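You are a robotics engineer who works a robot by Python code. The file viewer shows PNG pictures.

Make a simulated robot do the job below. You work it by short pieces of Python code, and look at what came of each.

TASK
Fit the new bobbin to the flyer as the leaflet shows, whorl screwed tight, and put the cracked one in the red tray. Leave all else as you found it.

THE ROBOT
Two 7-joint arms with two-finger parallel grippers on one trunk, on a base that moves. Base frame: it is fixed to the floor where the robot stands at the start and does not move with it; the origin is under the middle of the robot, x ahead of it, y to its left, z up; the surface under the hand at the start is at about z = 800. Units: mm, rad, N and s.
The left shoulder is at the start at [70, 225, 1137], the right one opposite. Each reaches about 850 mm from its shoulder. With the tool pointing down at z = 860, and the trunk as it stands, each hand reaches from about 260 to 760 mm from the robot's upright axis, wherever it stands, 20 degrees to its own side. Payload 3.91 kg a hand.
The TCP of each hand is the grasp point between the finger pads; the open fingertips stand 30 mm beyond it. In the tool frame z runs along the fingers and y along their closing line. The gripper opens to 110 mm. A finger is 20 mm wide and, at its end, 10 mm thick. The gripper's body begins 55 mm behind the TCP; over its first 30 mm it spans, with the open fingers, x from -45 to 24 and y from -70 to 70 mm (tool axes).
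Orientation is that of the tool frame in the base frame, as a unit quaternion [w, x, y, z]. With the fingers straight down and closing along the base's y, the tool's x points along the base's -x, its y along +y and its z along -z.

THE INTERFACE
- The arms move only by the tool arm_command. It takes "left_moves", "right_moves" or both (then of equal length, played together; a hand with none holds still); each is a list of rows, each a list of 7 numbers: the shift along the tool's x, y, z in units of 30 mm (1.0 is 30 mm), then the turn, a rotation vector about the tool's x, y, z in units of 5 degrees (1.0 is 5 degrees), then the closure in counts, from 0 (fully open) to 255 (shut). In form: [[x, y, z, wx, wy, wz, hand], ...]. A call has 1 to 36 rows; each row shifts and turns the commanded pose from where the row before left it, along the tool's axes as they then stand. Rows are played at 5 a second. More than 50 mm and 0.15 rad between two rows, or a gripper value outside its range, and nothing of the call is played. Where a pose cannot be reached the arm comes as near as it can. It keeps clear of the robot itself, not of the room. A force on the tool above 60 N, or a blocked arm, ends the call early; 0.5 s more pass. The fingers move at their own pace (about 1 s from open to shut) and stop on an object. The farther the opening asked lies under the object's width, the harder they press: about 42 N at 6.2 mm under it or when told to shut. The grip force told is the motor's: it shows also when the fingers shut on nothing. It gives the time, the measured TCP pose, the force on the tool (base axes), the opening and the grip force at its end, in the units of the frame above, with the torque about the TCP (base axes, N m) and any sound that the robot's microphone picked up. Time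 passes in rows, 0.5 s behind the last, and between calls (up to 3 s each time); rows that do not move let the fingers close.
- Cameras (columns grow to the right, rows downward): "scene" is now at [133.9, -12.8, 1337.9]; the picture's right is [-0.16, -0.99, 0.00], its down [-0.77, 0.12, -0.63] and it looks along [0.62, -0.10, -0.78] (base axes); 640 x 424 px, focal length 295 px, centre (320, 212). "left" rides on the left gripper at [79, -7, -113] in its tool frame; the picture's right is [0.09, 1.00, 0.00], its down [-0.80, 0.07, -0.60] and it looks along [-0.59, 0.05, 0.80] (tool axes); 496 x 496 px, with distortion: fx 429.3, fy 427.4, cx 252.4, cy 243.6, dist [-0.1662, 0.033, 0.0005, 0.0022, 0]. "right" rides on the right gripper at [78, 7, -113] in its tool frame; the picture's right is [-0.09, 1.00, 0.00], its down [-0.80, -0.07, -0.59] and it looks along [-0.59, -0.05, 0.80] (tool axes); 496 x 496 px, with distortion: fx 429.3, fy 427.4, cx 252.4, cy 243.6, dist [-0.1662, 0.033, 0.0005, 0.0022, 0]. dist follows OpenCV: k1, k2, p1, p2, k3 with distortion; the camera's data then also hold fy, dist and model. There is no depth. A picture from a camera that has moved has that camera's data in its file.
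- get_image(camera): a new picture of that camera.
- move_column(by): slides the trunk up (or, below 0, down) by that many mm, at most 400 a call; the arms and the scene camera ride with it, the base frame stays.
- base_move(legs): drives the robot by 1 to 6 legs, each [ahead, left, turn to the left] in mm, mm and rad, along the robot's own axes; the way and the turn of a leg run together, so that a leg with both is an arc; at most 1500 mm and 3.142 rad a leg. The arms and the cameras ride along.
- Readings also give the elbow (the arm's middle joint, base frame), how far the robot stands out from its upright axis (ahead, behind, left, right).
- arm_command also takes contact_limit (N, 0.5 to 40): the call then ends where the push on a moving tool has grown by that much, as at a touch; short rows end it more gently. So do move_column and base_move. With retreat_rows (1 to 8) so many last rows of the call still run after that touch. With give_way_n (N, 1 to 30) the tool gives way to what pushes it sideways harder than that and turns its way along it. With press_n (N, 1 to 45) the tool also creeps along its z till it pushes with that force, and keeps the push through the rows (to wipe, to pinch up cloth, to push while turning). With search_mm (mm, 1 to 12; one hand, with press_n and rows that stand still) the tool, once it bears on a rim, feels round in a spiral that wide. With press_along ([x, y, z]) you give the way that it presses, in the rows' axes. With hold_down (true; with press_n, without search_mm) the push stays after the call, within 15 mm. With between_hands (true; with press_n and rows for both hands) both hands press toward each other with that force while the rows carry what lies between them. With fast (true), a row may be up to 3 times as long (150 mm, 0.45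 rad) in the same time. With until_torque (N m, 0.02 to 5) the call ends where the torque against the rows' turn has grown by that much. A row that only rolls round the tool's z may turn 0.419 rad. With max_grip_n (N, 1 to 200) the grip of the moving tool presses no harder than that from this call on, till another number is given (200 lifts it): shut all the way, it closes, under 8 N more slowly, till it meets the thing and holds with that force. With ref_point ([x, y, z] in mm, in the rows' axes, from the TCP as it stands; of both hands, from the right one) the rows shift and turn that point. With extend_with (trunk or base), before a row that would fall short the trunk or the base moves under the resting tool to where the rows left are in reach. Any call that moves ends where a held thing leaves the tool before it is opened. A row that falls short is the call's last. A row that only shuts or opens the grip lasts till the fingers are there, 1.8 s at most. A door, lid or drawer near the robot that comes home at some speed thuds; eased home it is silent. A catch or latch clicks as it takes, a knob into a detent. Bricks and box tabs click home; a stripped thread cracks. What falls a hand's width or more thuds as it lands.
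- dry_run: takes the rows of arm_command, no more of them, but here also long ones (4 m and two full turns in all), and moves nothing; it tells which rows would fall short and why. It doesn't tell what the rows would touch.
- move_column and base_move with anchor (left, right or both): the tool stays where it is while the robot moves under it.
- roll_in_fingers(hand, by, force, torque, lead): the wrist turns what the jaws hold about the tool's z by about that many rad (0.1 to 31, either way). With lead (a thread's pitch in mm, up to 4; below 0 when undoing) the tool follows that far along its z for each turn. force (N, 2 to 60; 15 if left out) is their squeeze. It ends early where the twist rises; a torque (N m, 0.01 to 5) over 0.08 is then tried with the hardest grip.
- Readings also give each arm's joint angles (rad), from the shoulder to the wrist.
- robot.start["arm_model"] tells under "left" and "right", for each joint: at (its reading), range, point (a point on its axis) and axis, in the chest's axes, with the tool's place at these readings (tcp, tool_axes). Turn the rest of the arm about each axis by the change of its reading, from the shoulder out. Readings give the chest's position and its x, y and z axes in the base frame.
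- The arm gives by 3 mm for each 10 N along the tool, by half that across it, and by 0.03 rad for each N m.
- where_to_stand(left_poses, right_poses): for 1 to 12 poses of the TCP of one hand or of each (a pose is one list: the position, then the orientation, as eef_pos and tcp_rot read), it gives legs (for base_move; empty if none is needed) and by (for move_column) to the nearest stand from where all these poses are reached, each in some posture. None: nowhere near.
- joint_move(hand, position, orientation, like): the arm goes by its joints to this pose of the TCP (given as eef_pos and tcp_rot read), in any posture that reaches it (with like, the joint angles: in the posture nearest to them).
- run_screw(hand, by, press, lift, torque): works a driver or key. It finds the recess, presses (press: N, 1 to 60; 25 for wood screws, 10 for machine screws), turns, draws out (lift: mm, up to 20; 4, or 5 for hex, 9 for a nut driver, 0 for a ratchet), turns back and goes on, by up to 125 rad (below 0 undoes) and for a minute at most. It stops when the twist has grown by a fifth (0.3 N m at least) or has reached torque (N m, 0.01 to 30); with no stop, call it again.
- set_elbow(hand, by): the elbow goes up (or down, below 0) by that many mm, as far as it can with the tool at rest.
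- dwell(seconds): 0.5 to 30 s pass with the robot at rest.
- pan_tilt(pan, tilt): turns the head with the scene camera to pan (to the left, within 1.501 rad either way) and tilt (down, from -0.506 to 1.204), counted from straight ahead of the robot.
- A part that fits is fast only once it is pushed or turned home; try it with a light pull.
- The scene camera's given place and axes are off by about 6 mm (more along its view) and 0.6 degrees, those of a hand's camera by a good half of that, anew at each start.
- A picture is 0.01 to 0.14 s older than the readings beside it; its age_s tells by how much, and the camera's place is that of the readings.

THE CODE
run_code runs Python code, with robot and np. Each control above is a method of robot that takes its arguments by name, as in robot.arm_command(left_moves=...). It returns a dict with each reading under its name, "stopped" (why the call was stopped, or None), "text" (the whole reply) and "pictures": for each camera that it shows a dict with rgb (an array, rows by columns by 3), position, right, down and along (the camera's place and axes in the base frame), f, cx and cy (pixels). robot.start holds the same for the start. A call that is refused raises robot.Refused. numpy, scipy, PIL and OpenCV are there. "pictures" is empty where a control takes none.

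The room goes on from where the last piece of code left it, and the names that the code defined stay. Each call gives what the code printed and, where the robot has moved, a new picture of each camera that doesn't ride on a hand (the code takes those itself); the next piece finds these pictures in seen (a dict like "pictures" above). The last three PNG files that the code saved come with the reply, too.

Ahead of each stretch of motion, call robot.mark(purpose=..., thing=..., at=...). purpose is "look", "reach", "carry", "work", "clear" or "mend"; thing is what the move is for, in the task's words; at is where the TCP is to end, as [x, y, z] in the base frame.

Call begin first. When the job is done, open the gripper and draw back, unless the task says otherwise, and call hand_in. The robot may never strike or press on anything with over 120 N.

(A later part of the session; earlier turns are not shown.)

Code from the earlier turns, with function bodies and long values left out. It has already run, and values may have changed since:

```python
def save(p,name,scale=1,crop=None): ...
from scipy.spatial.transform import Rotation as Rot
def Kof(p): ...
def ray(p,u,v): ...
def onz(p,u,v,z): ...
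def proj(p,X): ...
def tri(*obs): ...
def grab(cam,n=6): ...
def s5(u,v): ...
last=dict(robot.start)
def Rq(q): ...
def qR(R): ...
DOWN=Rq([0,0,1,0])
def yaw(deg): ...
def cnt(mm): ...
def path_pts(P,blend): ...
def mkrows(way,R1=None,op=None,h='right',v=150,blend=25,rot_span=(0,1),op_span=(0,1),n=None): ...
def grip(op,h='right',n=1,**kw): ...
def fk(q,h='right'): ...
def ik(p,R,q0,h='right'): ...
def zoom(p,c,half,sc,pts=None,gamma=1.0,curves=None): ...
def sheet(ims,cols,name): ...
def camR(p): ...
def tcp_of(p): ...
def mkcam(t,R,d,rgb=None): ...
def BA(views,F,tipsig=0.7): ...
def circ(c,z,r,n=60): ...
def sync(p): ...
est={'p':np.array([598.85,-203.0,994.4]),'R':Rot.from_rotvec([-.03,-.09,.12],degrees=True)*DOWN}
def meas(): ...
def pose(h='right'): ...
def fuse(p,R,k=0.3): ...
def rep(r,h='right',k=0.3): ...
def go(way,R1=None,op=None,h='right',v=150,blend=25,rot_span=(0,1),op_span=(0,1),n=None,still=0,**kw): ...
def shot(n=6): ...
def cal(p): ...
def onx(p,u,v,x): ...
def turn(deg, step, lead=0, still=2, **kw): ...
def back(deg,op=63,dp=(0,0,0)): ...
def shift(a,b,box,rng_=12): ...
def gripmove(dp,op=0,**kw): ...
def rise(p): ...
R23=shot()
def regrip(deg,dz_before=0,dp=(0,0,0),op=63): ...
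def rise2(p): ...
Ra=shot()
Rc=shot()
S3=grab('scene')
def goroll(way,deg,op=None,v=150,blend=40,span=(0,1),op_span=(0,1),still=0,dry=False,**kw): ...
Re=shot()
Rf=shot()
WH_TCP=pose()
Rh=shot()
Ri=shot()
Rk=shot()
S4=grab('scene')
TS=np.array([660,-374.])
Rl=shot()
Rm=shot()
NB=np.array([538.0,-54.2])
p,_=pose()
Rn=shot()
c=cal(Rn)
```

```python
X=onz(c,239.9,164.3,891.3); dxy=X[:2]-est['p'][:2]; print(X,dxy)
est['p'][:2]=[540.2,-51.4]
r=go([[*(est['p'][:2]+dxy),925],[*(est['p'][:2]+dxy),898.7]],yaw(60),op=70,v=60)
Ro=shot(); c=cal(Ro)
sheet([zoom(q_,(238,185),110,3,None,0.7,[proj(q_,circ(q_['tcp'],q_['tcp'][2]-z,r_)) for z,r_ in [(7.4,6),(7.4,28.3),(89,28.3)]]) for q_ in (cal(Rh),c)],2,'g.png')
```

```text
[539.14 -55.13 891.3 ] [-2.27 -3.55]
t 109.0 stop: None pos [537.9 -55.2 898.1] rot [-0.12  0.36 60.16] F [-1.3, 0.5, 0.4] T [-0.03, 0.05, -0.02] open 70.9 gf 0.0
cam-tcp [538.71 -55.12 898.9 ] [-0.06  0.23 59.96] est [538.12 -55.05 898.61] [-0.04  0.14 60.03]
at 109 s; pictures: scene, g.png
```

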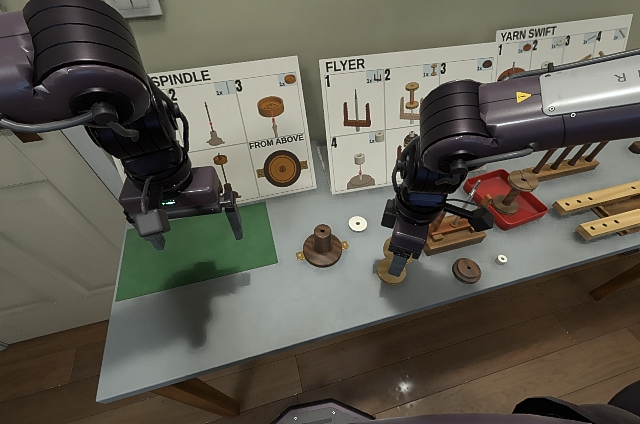

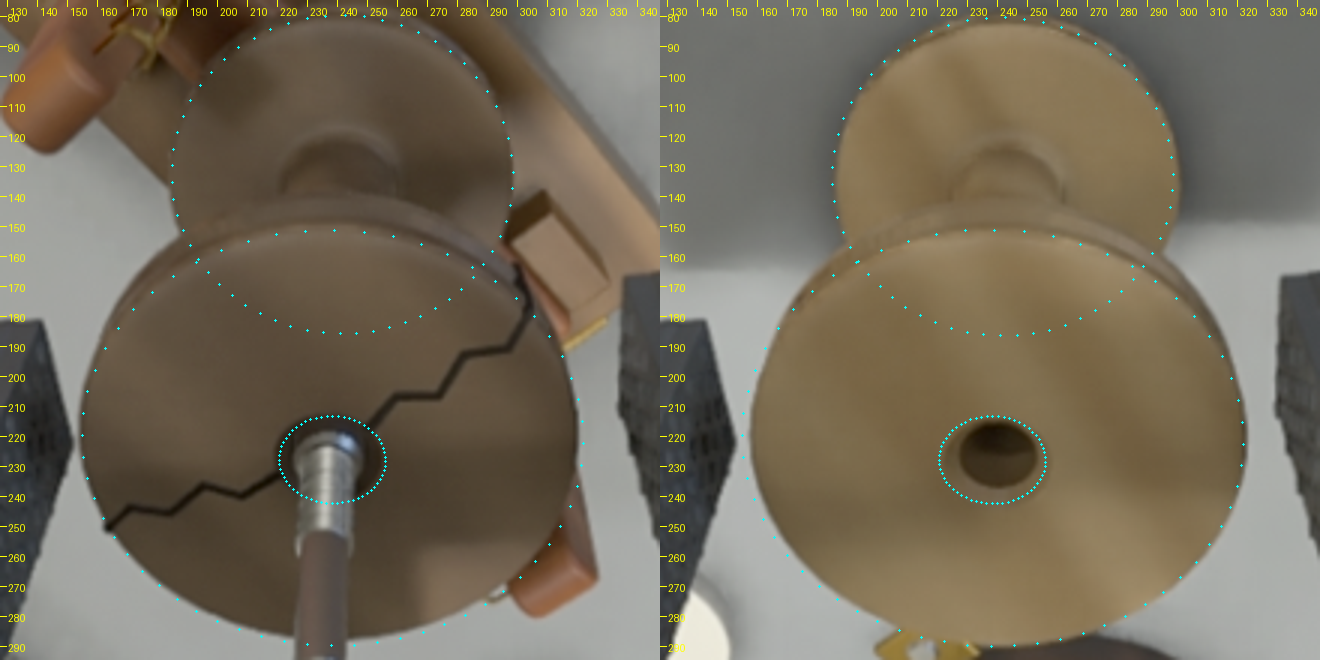

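```python
grip(0,max_grip_n=20)
robot.mark(purpose='carry',thing='new bobbin, onto the flyer shaft',at=[599.3,-202.8,948.5])
assert 54<last['right_opening']<59
p,_=pose()
r=go([[p[0],p[1],1098],[599.2,-202.6,1089]],yaw(60),v=130,blend=85,still=2)
Rp=shot(); S5=grab('scene')
sheet([zoom(Rk,(240,150),150,3,None,0.7),zoom(Rp,(240,150),150,3,None,0.7)],2,'g.png')
sheet([zoom(S4,(480,175),45,8),zoom(S5,(480,175),45,8)],2,'s.png')
print('stand',shift(Rk,Rp,(170,14,290,74)))
```

```text
t 110.9 stop: None pos [537.8 -55.7 900. ] rot [-0.24  0.12 60.1 ] F [-0.1, 0.1, 1.8] T [-0.01, -0.05, -0.02] open 56.6 gf 20.3
    {'left_mean force': [-0.01, -0.03, 0.03], 'right_mean force': [-0.21, 0.0, 0.37]}
t 115.2 stop: None pos [ 599.2 -203.  1088.2] rot [-0.12  0.24 60.1 ] F [0.0, 0.3, -1.0] T [0.01, -0.01, 0.0] open 56.6 gf 20.4
    {'left_mean force': [-0.16, 0.1, 0.02], 'right_mean force': [-0.22, 0.33, -0.37]}
cam-tcp [ 598.98 -201.17 1088.17] [-0.01  0.19 60.  ] est [ 599.15 -202.33 1088.61] [-0.03  0.1  60.02]
stand [0.25 1.88 0.97]
at 115 s; pictures: scene, g.png, s.png
```

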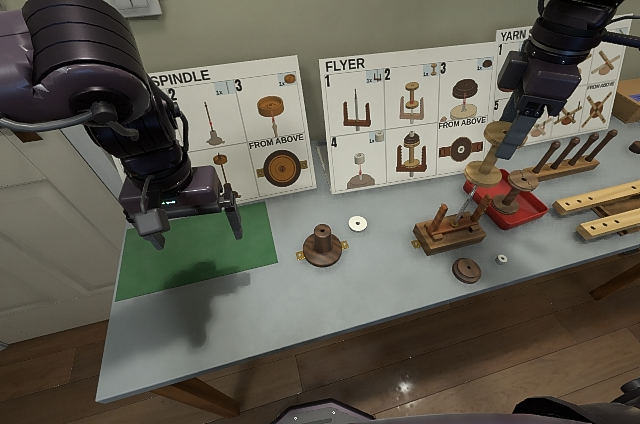

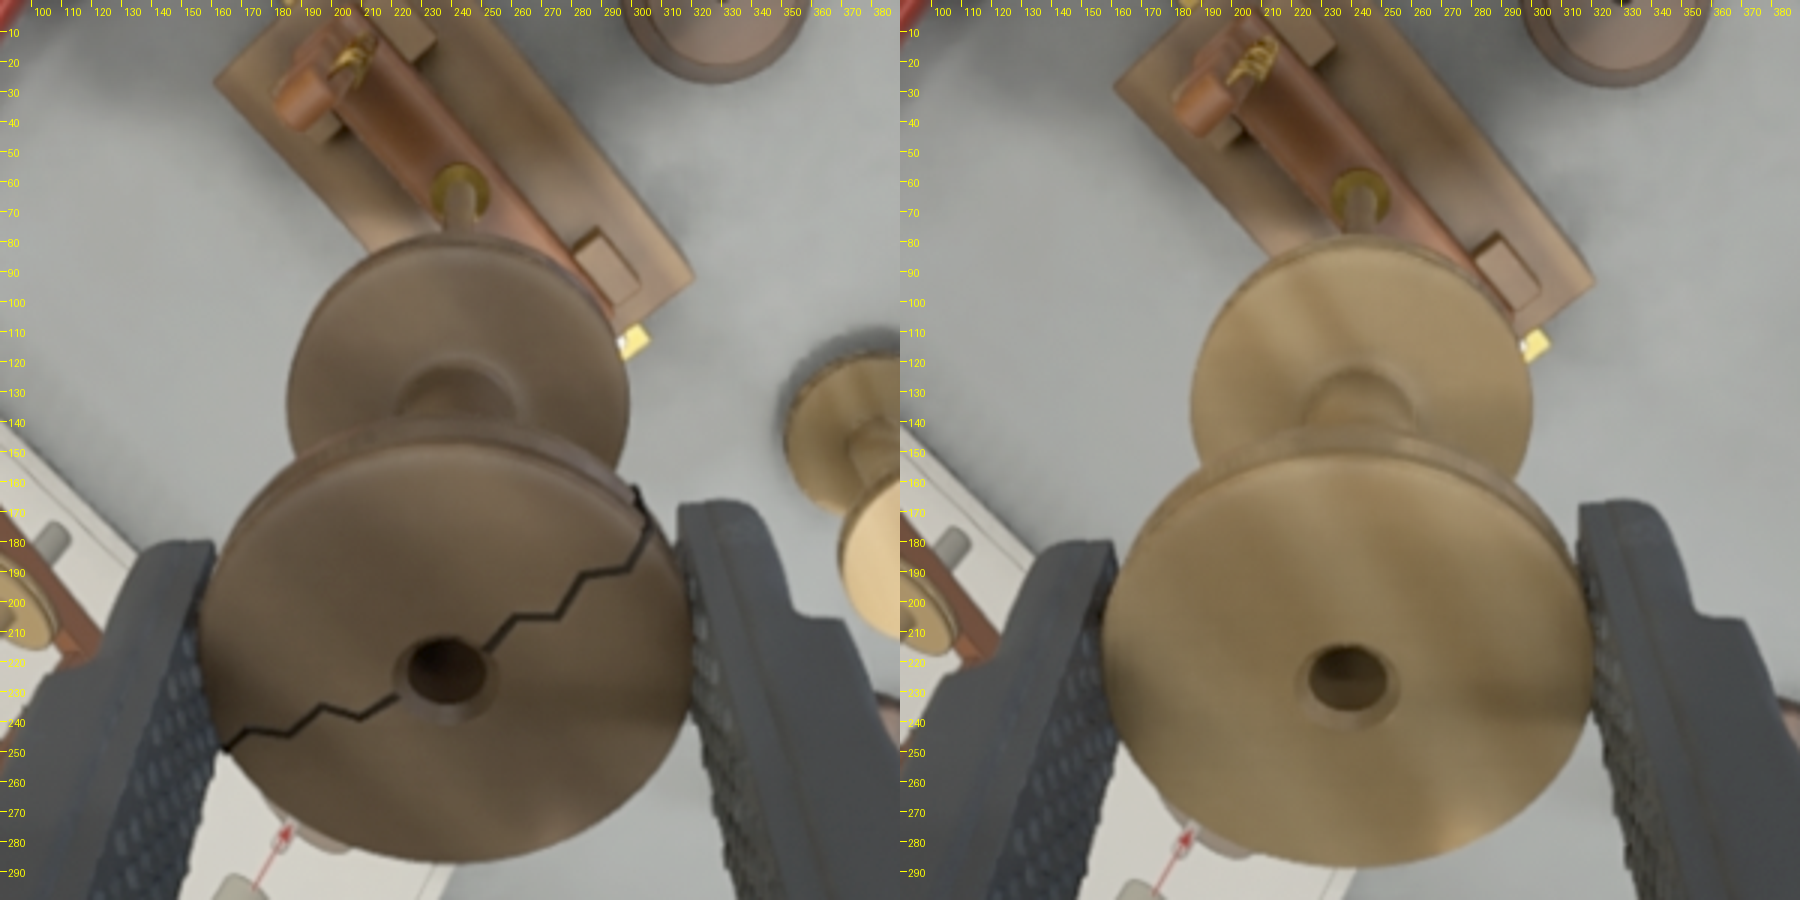

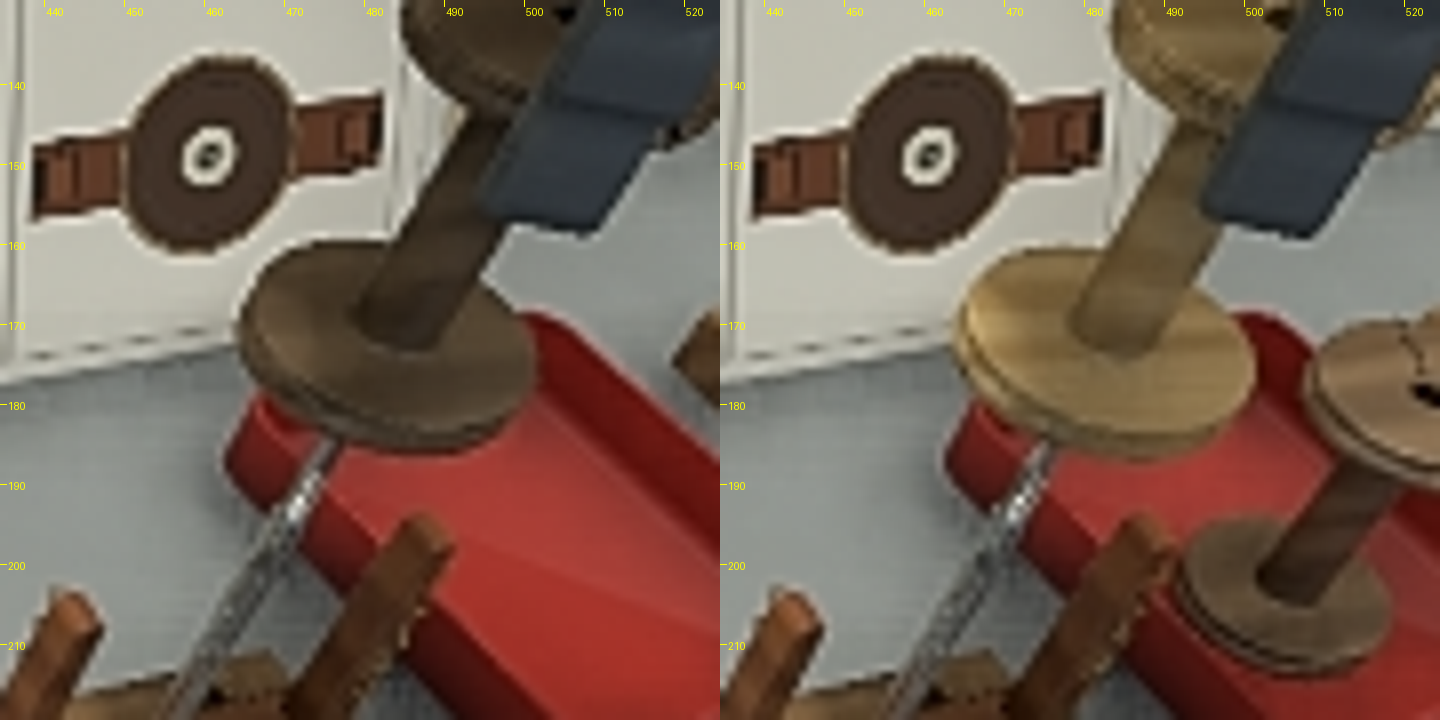

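```python
r=go([[599.5,-202.6,1070],[599.4,-202.7,962]],yaw(60),v=35,contact_limit=5)
Rq_=shot()
if not r['stopped']:
    r=go([[*est['p'][:2],942]],v=14,contact_limit=3)
Rr=shot()
sheet([zoom(Ri,(240,200),125,3,None,0.7),zoom(Rr,(240,200),125,3,None,0.7)],2,'g.png')
```

```text
t 121.8 stop: None pos [ 598.6 -204.4  962. ] rot [ 0.12 -0.24 60.1 ] F [1.5, 0.3, 0.5] T [-0.02, -0.11, -0.03] open 56.6 gf 20.8
cam-tcp [ 599.81 -202.92  961.11] [ 0.18 -0.26 60.02] est [ 599.32 -203.14  961.78] [ 0.07 -0.12 60.03]
t 124.0 stop: stopped in row 8 (right hand): the force on the tool changed by as much as was asked; the commanded pose now lies on the row's line, as far along as the tool got pos [ 598.7 -204.2  949.6] rot [ 0.24 -0.24 60.1 ] F [-0.1, -0.3, -0.2] T [-0.05, -0.03, 0.0] open 56.6 gf 20.7
    {'stopped in row 8 (right hand)': "the force on the tool changed by as much as was asked; the commanded pose now lies on the row's line, as far along as the tool got"}
cam-tcp [ 599.95 -203.76  949.37] [ 0.44 -0.11 60.  ] est [ 599.11 -203.93  949.54] [ 0.26 -0.19 60.06]
at 124 s; pictures: scene, g.png
```

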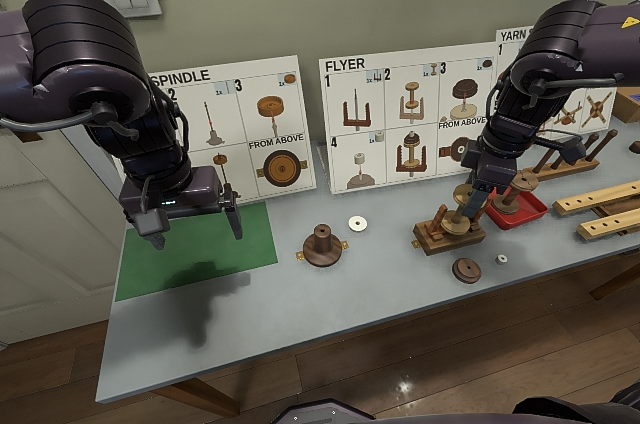

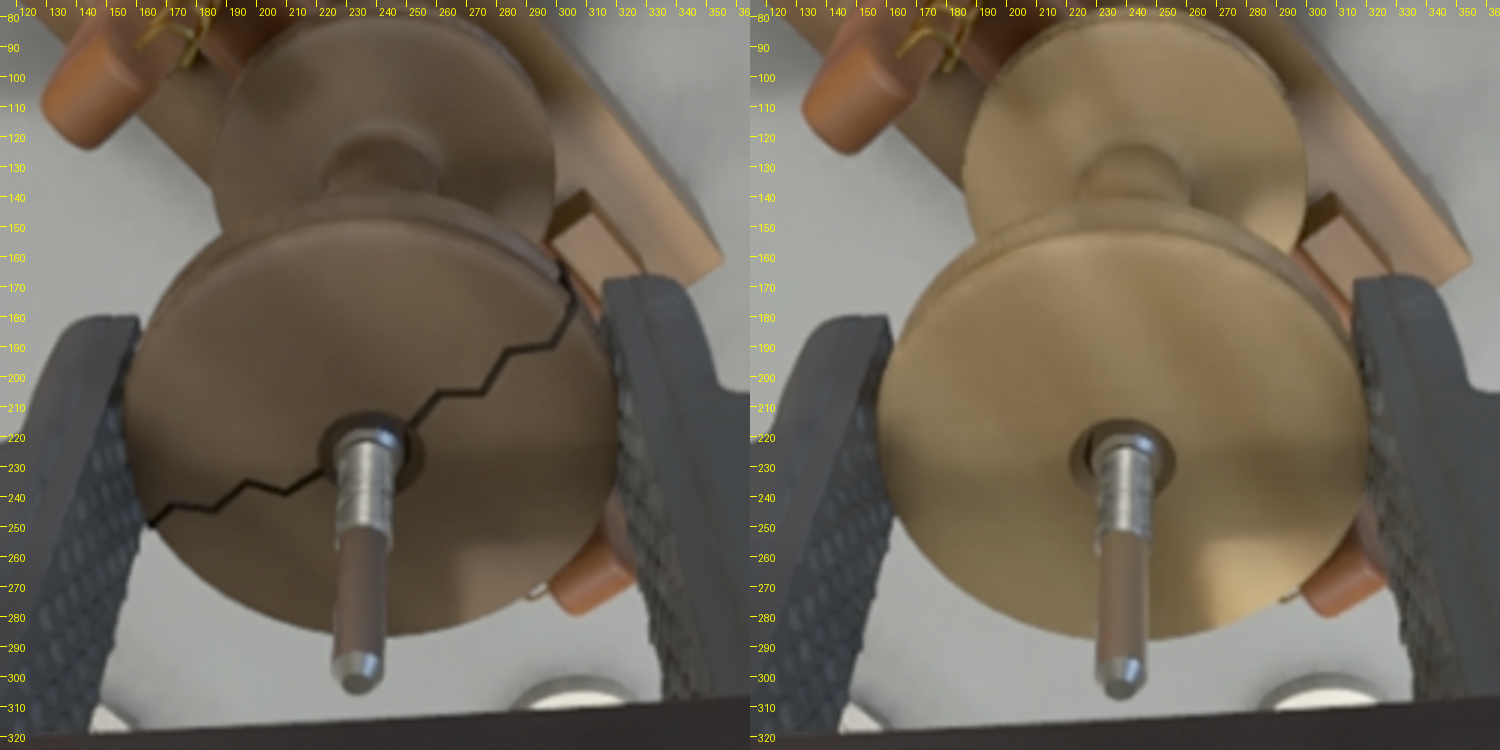

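```python
robot.mark(purpose='clear',thing='new bobbin, on the flyer',at=[599.3,-203,949.5])
grip(72)
Rs=shot()
robot.mark(purpose='reach',thing='whorl',at=[511.6,-204.3,835])
p,_=pose(); W=WH_TCP[0]
r=go([[p[0],p[1],1035],[W[0]-2,W[1],1030],[W[0],W[1],860]],yaw(5),op=68,v=170,blend=45,rot_span=(0.15,0.7),op_span=(0.3,0.4),still=1)
Rt=shot(); c=cal(Rt)
sheet([zoom(q_,(238,185),100,4,None,0.5,[proj(q_,circ(q_['tcp'],z,r_)) for z,r_ in [(819.6,3),(819.6,20),(811.8,26.3)]]) for q_ in (cal(Rf),c)],2,'g.png')
```

```text
t 124.7 stop: None pos [ 598.9 -203.7  949.7] rot [ 0.48 -0.24 60.1 ] F [0.3, -0.2, 0.9] T [0.01, 0.01, 0.03] open 71.3 gf 0.1
    {'left_mean force': [-0.07, 0.32, 0.07], 'right_mean force': [-0.03, -0.22, -0.13]}
cam-tcp [ 600.19 -203.27  949.37] [ 0.52 -0.06 60.  ] est [ 599.33 -203.71  949.53] [ 0.38 -0.17 60.06]
t 128.8 stop: None pos [ 512.2 -205.2  859.1] rot [-0.57  0.11  5.04] F [0.8, 0.7, 0.1] T [0.0, -0.03, -0.04] open 67.6 gf 0.0
cam-tcp [ 512.63 -203.37  859.82] [-0.29 -0.    5.05] est [ 512.01 -204.27  859.75] [-0.2   0.03  5.02]
at 129 s; pictures: scene, g.png
```

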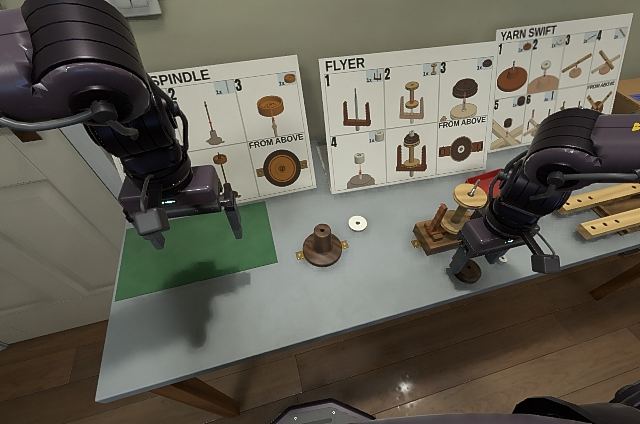

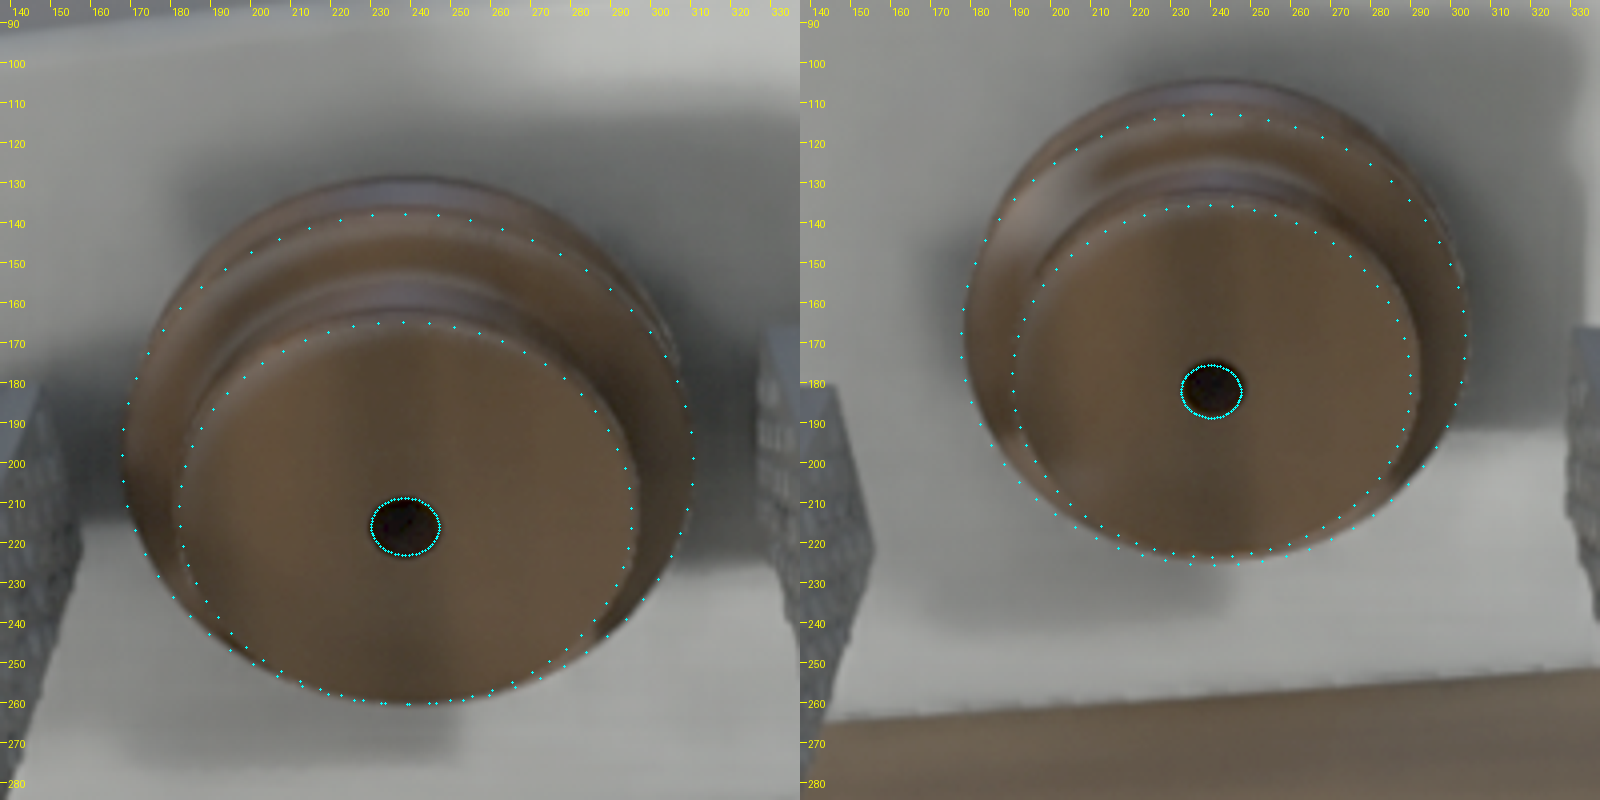

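```python
est['R']=Rot.from_rotvec([-0.33,0.03,5.03],degrees=True)*DOWN
r=go([[511.8,-204.2,834.5]],yaw(5),op=63,v=45)
Ru=shot(); print(shift(Rf,Ru,(224,204,253,229)))
grip(0,max_grip_n=25)
Rv=shot(); print(shift(Rc,Rv,(224,204,253,229)))
sheet([zoom(Re,(238,185),100,3,None,0.5),zoom(Rv,(238,185),100,3,None,0.5)],2,'g.png')
```

```text
t 130.2 stop: None pos [ 510.1 -204.6  837.1] rot [0.11 0.11 5.04] F [0.1, -1.2, 0.1] T [-0.03, -0.03, -0.01] open 62.5 gf 0.1
cam-tcp [ 511.54 -203.23  836.79] [0.16 0.07 5.02] est [ 511.35 -204.05  837.02] [0.06 0.04 5.01]
[-3.62 -1.38  1.  ]
t 131.5 stop: None pos [ 510.3 -204.8  837.1] rot [ 0.23 -0.34  5.16] F [0.4, 0.4, 0.3] T [0.01, 0.01, -0.01] open 52.7 gf 23.1
    {'left_mean force': [-0.05, 0.06, -0.03], 'right_mean force': [0.08, -0.03, -0.03]}
cam-tcp [ 512.34 -204.18  835.82] [ 0.32 -0.39  5.02] est [ 511.36 -204.25  836.74] [ 0.16 -0.15  5.05]
[ 0.25 -1.62  0.97]
at 131 s; pictures: scene, g.png
```

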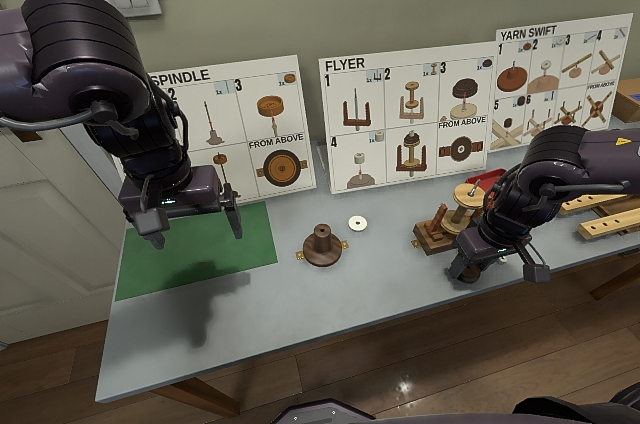

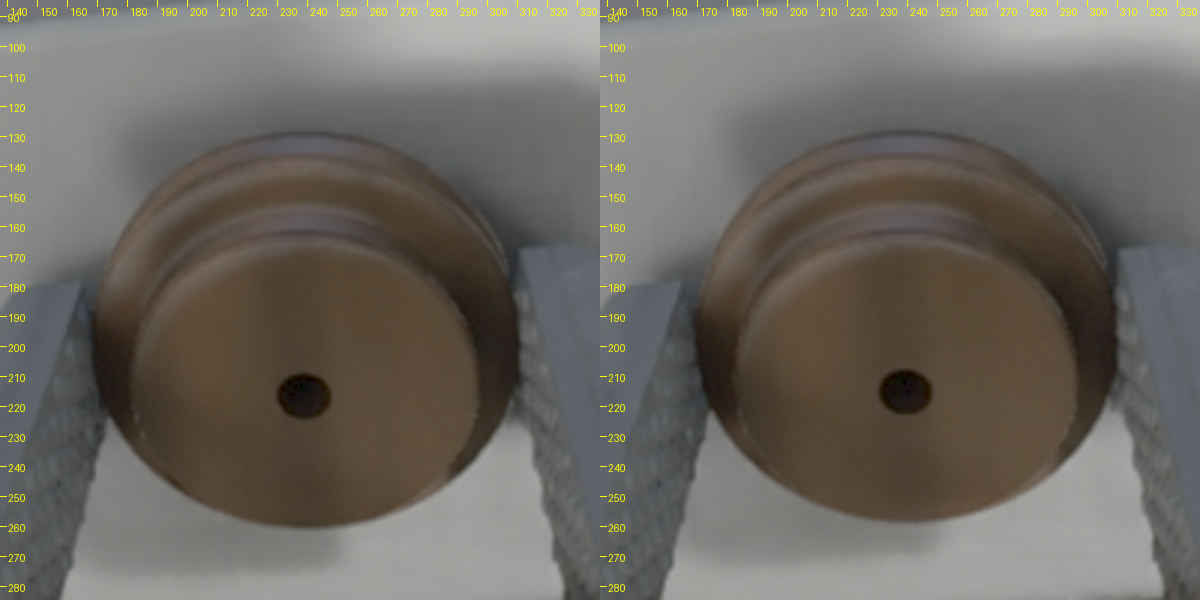

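```python
robot.mark(purpose='carry',thing='whorl, onto the flyer shaft',at=[599.4,-202.8,980])
p,_=pose()
r=goroll([[508,-204.5,930],[508,-204.5,1036],[599.5,-202.8,1024]],-285,v=150,blend=50,span=(0.42,1),fast=True,still=1)
Rw=shot(); S6=grab('scene')
print('hole',shift(Rc,Rw,(224,204,253,229)),'arm',shift(Rc,Rw,(215,13,295,48)),'bearing',shift(Rc,Rw,(112,130,148,168)),'leaf',shift(Rc,Rw,(415,200,480,295)))
sheet([zoom(Rc,(240,150),150,3,None,0.7),zoom(Rw,(240,150),150,3,None,0.7)],2,'g.png')
sheet([zoom(S3,(480,185),35,10),zoom(S6,(480,185),35,10)],2,'s.png')
```

```text
t 136.4 stop: None pos [ 600.1 -203.7 1022.3] rot [ -0.24   0.   -70.3 ] F [-0.3, -0.8, -0.6] T [0.0, 0.02, 0.0] open 52.7 gf 22.6
cam-tcp [ 601.08 -202.06 1022.8 ] [ -0.15  -0.08 -70.41] est [ 600.03 -202.82 1023.32] [  0.03  -0.03 -70.15]
hole [ 0.5  -1.75  1.  ] arm [-1.75 -1.62  0.96] bearing [-0.62 -1.75  0.99] leaf [-1.38 -1.12  1.  ]
at 136 s; pictures: scene, g.png, s.png
```

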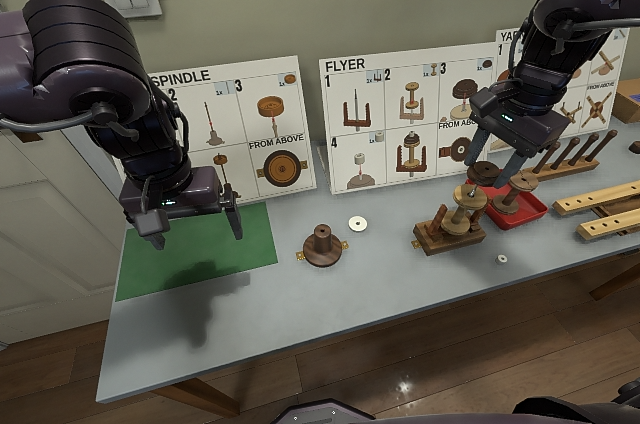

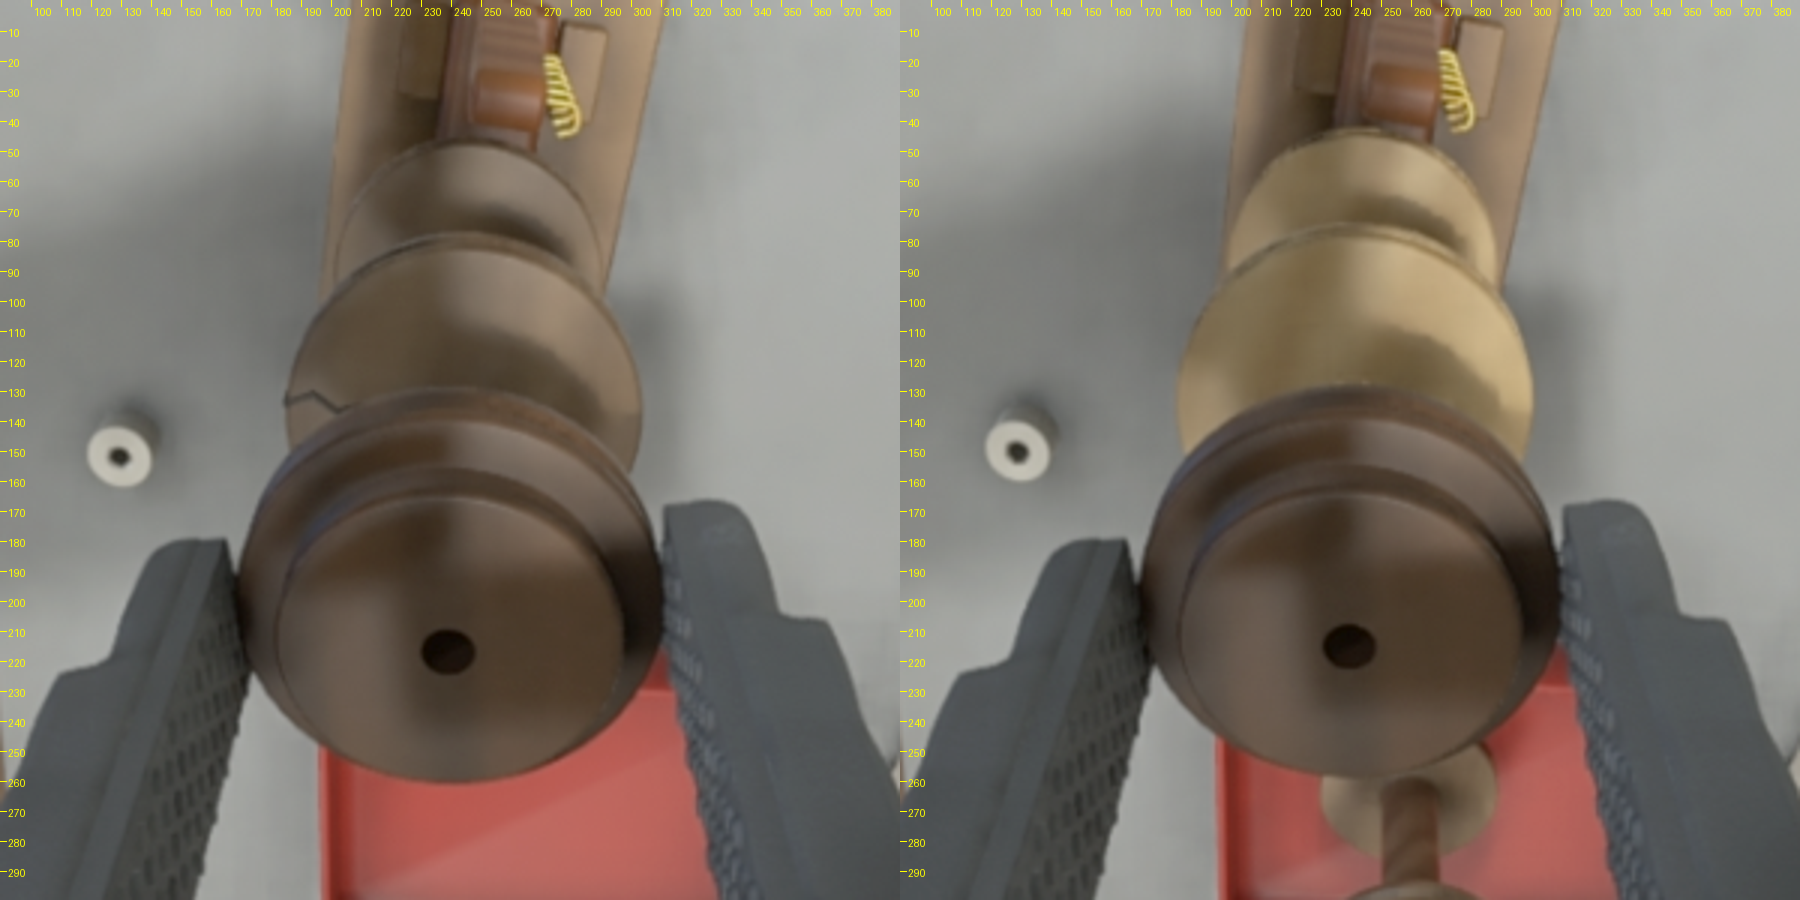

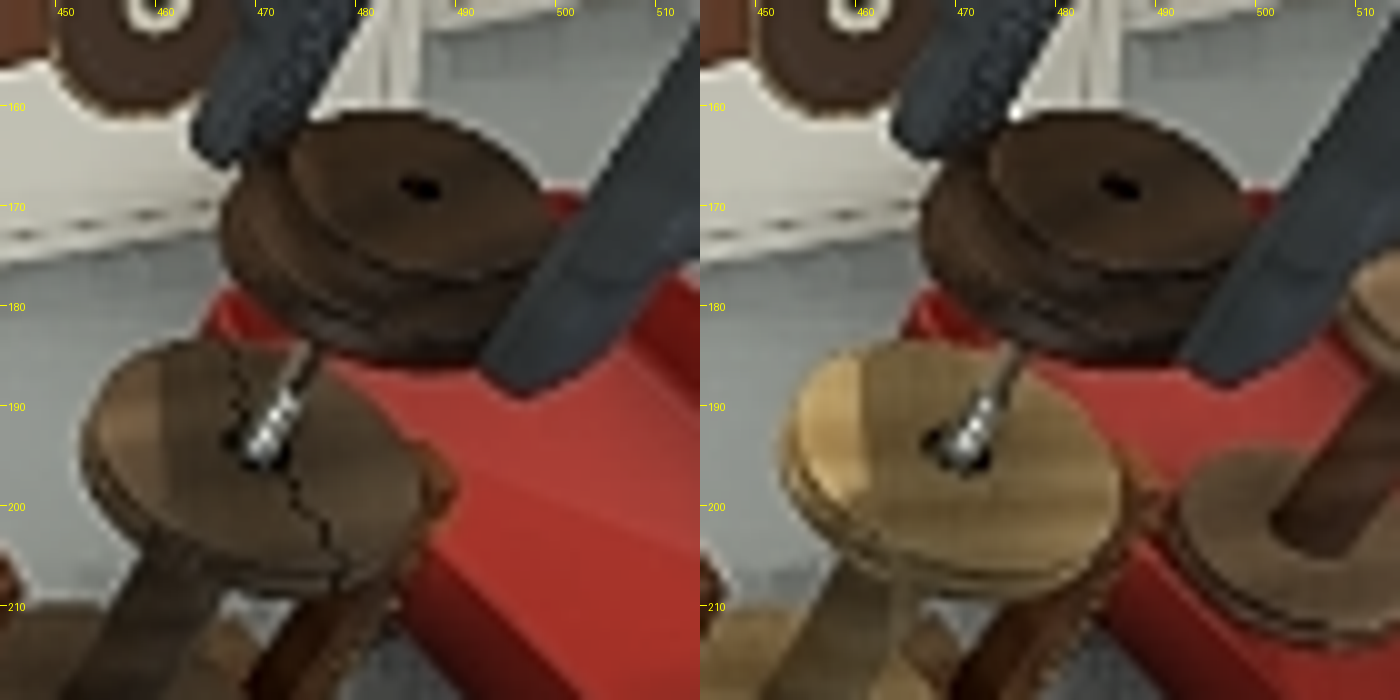

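```python
c=cal(Rw); uv=proj(c,circ(est['p'],941,28.2,360)); print(uv.min(0),uv.max(0))
r=go([[599.9,-202.6,1016],[599.7,-202.6,975]],yaw(-70.2),v=15,contact_limit=4)
Rx=shot(); 
sheet([zoom(R23,(238,215),60,6,None,0.6),zoom(Rx,(238,215),60,6,None,0.6)],2,'g.png'); rise2(R23); rise2(Rx)
```

```text
[183.25  84.04] [299.67 192.07]
t 141.1 stop: stopped in row 21 (right hand): the force on the tool changed by as much as was asked; the commanded pose now lies on the row's line, as far along as the tool got pos [ 599.4 -201.3  981.7] rot [ -0.12  -0.12 -70.05] F [0.4, -0.6, -0.5] T [-0.01, 0.01, 0.0] open 52.7 gf 23.6
    {'stopped in row 21 (right hand)': "the force on the tool changed by as much as was asked; the commanded pose now lies on the row's line, as far along as the tool got"}
cam-tcp [ 600.67 -201.43  983.26] [  0.15  -0.28 -70.13] est [ 599.76 -201.53  982.09] [ -0.04  -0.14 -70.09]
tip [ 0.12 -4.62  0.97] hole [0.   0.75 0.92] rise mm 3.91
tip [ 0.88 -7.75  0.98] hole [ 0.38 -0.75  0.73] rise mm 4.78
at 141 s; pictures: scene, g.png
```

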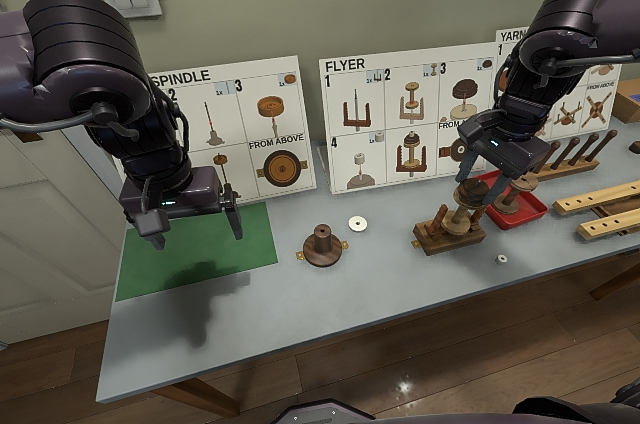

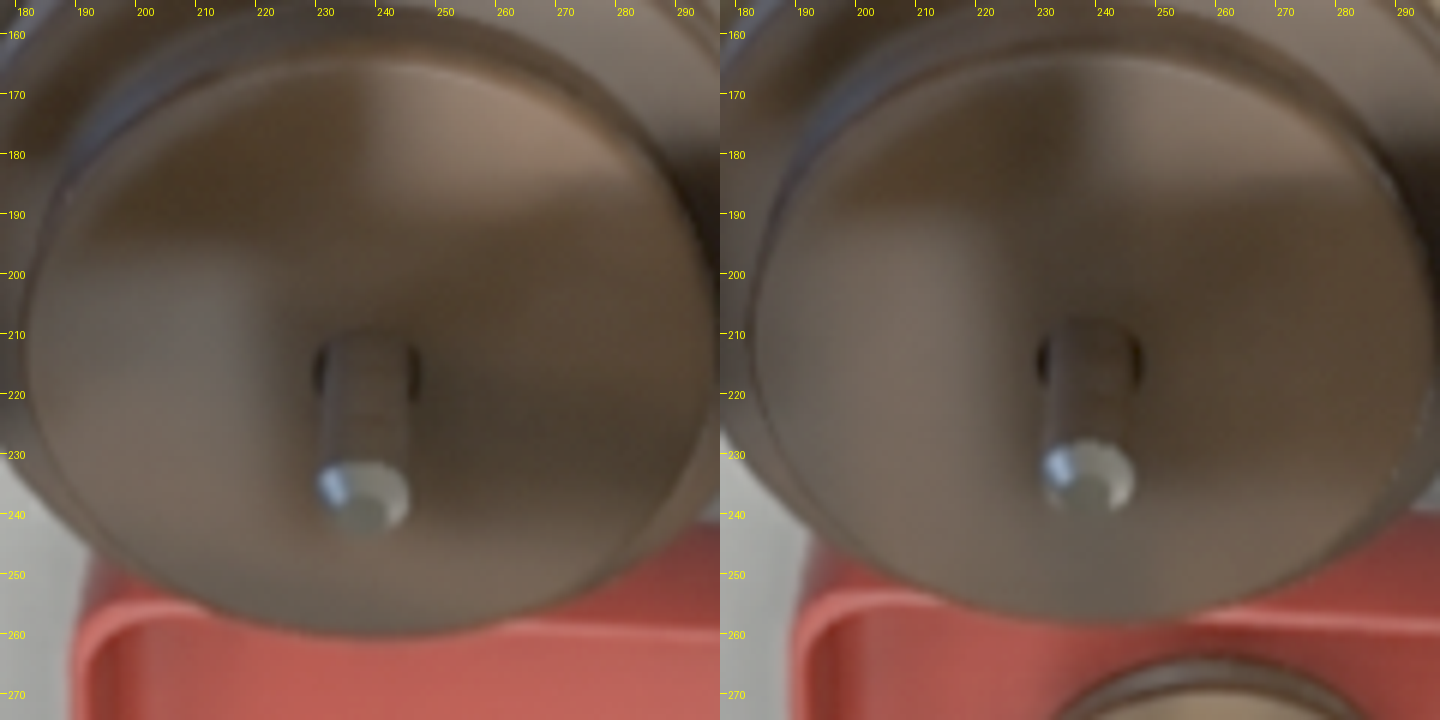

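```python
robot.mark(purpose='work',thing='whorl, screw tight',at=[599.4,-202.8,976])
r=turn(290,17,lead=1.0,still=1,until_torque=0.3,press_n=4)
Ry=shot(); rise(Ry)
sheet([zoom(Ra,(238,215),60,6,None,0.6),zoom(Ry,(238,215),60,6,None,0.6)],2,'g.png')
```

```text
t 145.3 stop: None pos [ 598.5 -202.6  980.9] rot [ 0.11 -0.34 -0.34] F [-1.1, 0.0, 5.2] T [0.05, 0.01, -0.01] open 52.7 gf 23.1
cam-tcp [ 599.08 -201.86  981.09] [ 0.16 -0.37 -0.41] est [ 599.31 -201.85  981.15] [ 0.01 -0.22 -0.23]
tip [ 0.88 -7.5   0.98] hole [ 0.5  -1.12  0.9 ] rise mm 3.45
at 145 s; pictures: scene, g.png
```

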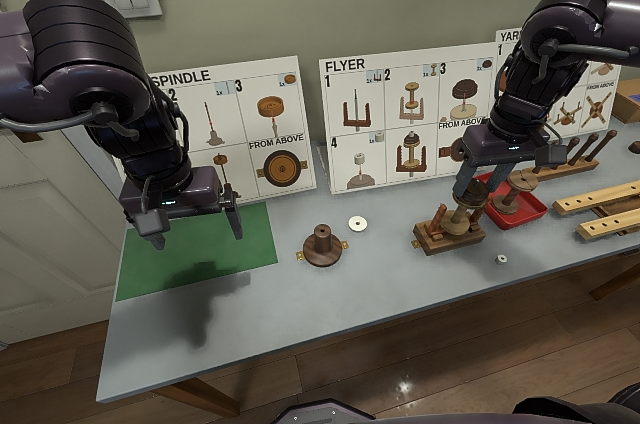

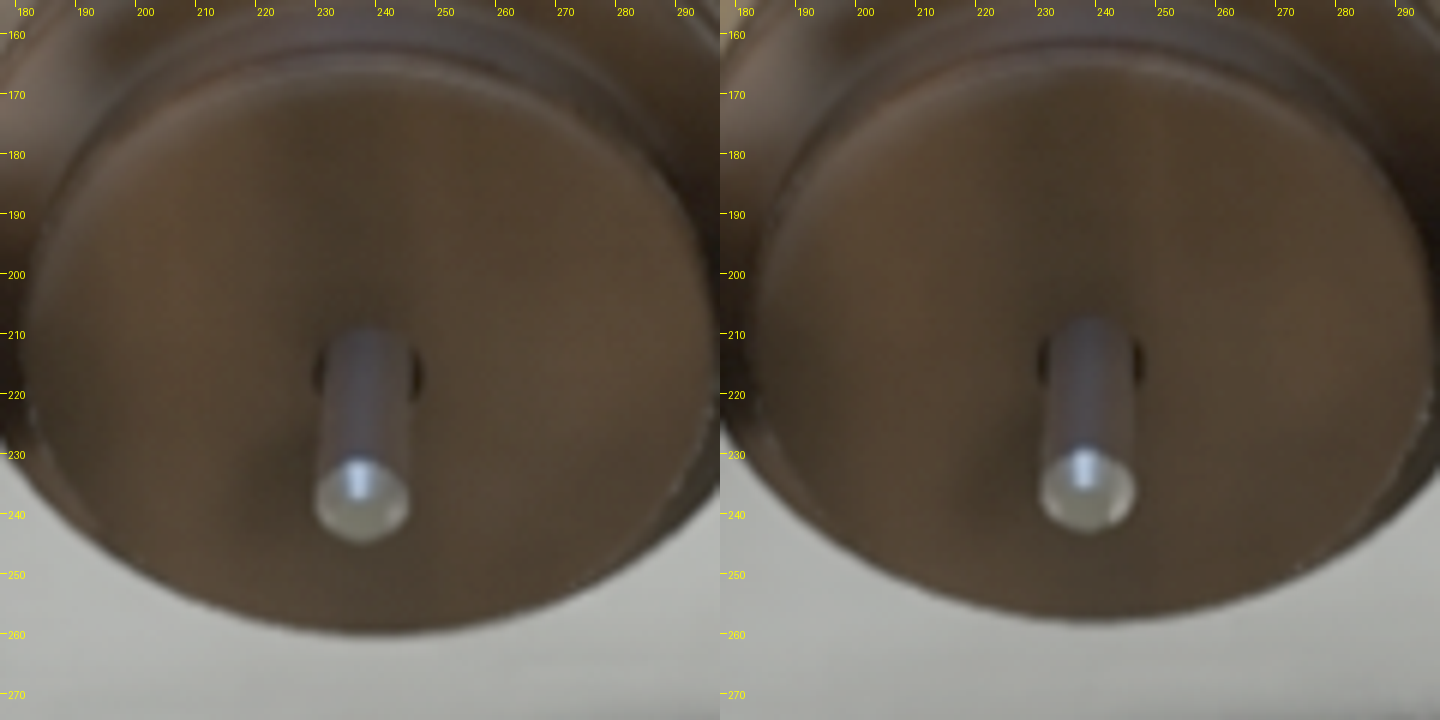

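```python
r=regrip(-297,dp=(0.2,-0.4,0)); print(r['right_joint angles'])
Rz=shot(); rise2(Rz)
r=turn(320,20,lead=1.0,still=0,until_torque=0.25)
Rz=shot(); rise(Rz)
if not r['stopped']:
    r=regrip(-320)
    r=turn(320,20,lead=1.0,still=0,until_torque=0.25)
    Rz2=shot(); rise(Rz2)
    sheet([zoom(Rz,(238,195),100,4,None,0.6),zoom(Rz2,(238,195),100,4,None,0.6)],2,'g.png')
```

```text
t 150.3 stop: None pos [ 600.  -201.7  980.5] rot [  0.     0.12 -63.18] F [1.1, -0.4, -0.4] T [-0.06, 0.01, 0.01] open 52.1 gf 23.4
[-0.394, 2.403, 0.278, 1.904, -1.038, 0.618, -2.817]
cam-tcp [ 598.42 -201.86  980.32] [  0.12   0.08 -63.33] est [ 599.35 -202.03  980.8 ] [  0.1   -0.05 -63.24]
tip [ 0.38 -7.25  0.85] hole [ 0.25 -2.    0.66] rise mm 3.84
t 154.0 stop: None pos [ 598.1 -202.6  978.4] rot [  0.    -0.35 -23.32] F [1.1, -0.1, 1.9] T [0.06, -0.07, 0.04] open 52.1 gf 22.5
cam-tcp [ 599.01 -201.05  979.4 ] [  0.13  -0.49 -23.49] est [ 598.98 -201.91  979.44] [  0.07  -0.24 -23.32]
tip [-0.75 -6.75  0.91] hole [ 0.   -2.88  0.91] rise mm 2.09
t 158.7 stop: None pos [ 599.6 -201.2  978.6] rot [  0.12   0.   -63.34] F [0.6, 0.7, 0.7] T [0.01, 0.02, -0.02] open 52.1 gf 22.5
t 162.3 stop: None pos [ 598.9 -202.9  976.7] rot [  0.    -0.23 -23.32] F [-0.2, 0.1, 6.3] T [-0.03, -0.07, 0.02] open 52.1 gf 22.6
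cam-tcp [ 600.38 -201.69  977.1 ] [  0.12  -0.34 -23.22] est [ 599.41 -201.97  977.64] [  0.07  -0.23 -23.3 ]
tip [-0.62 -4.75  0.92] hole [ 0.   -2.25  0.95] rise mm 1.35
at 162 s; pictures: scene, g.png
```

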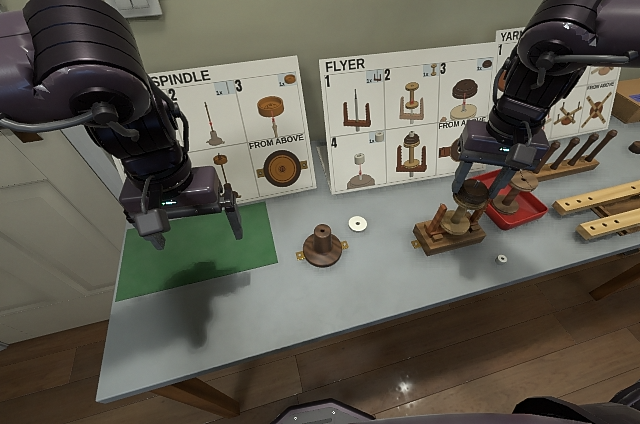

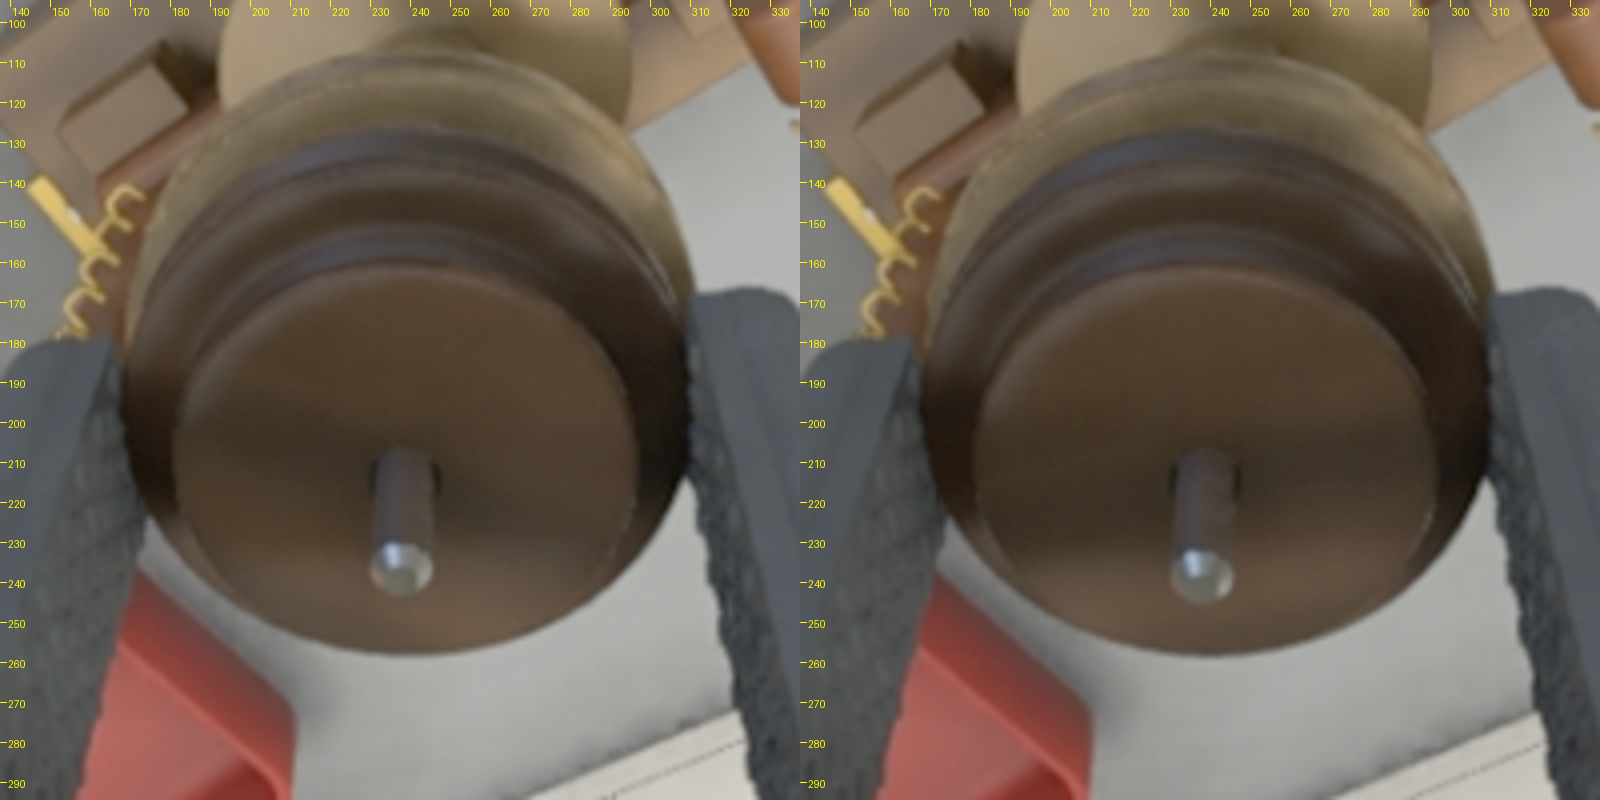

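```python
r=regrip(-320,dp=(0,-0.3,-0.4))
r=turn(320,16,lead=0.9,still=0,until_torque=0.25)
Rz3=shot(); rise(Rz3)
if not r['stopped']:
    r=regrip(-320)
    Rz4=shot(); rise2(Rz4)
    sheet([zoom(Rz3,(238,195),100,4,None,0.6),zoom(Rz4,(238,195),100,4,None,0.6)],2,'g.png')
```

```text
t 167.7 stop: None pos [ 600.7 -202.7  974.9] rot [  0.24   0.12 -62.93] F [0.1, 0.0, -0.9] T [-0.01, 0.0, 0.0] open 52.9 gf 23.5
t 172.2 stop: None pos [ 598.8 -203.8  975.2] rot [  0.23  -0.23 -23.07] F [0.0, -0.8, 0.1] T [-0.03, 0.01, -0.01] open 52.9 gf 23.6
cam-tcp [ 599.96 -202.09  976.35] [  0.22  -0.41 -23.35] est [ 599.62 -202.63  974.91] [  0.17  -0.23 -23.2 ]
tip [-1.   -3.12  0.9 ] hole [-0.38 -2.12  0.87] rise mm 0.54
t 177.2 stop: None pos [ 599.  -203.9  974.8] rot [  0.12   0.   -62.83] F [0.1, 0.7, 0.0] T [0.01, -0.03, 0.0] open 53.3 gf 23.2
cam-tcp [ 599.77 -202.71  975.61] [  0.19  -0.15 -62.99] est [ 599.52 -202.94  975.06] [  0.21  -0.13 -63.07]
tip [-0.12 -1.12  0.89] hole [ 0.   -0.88  0.65] rise mm 1.14
at 177 s; pictures: scene, g.png
```

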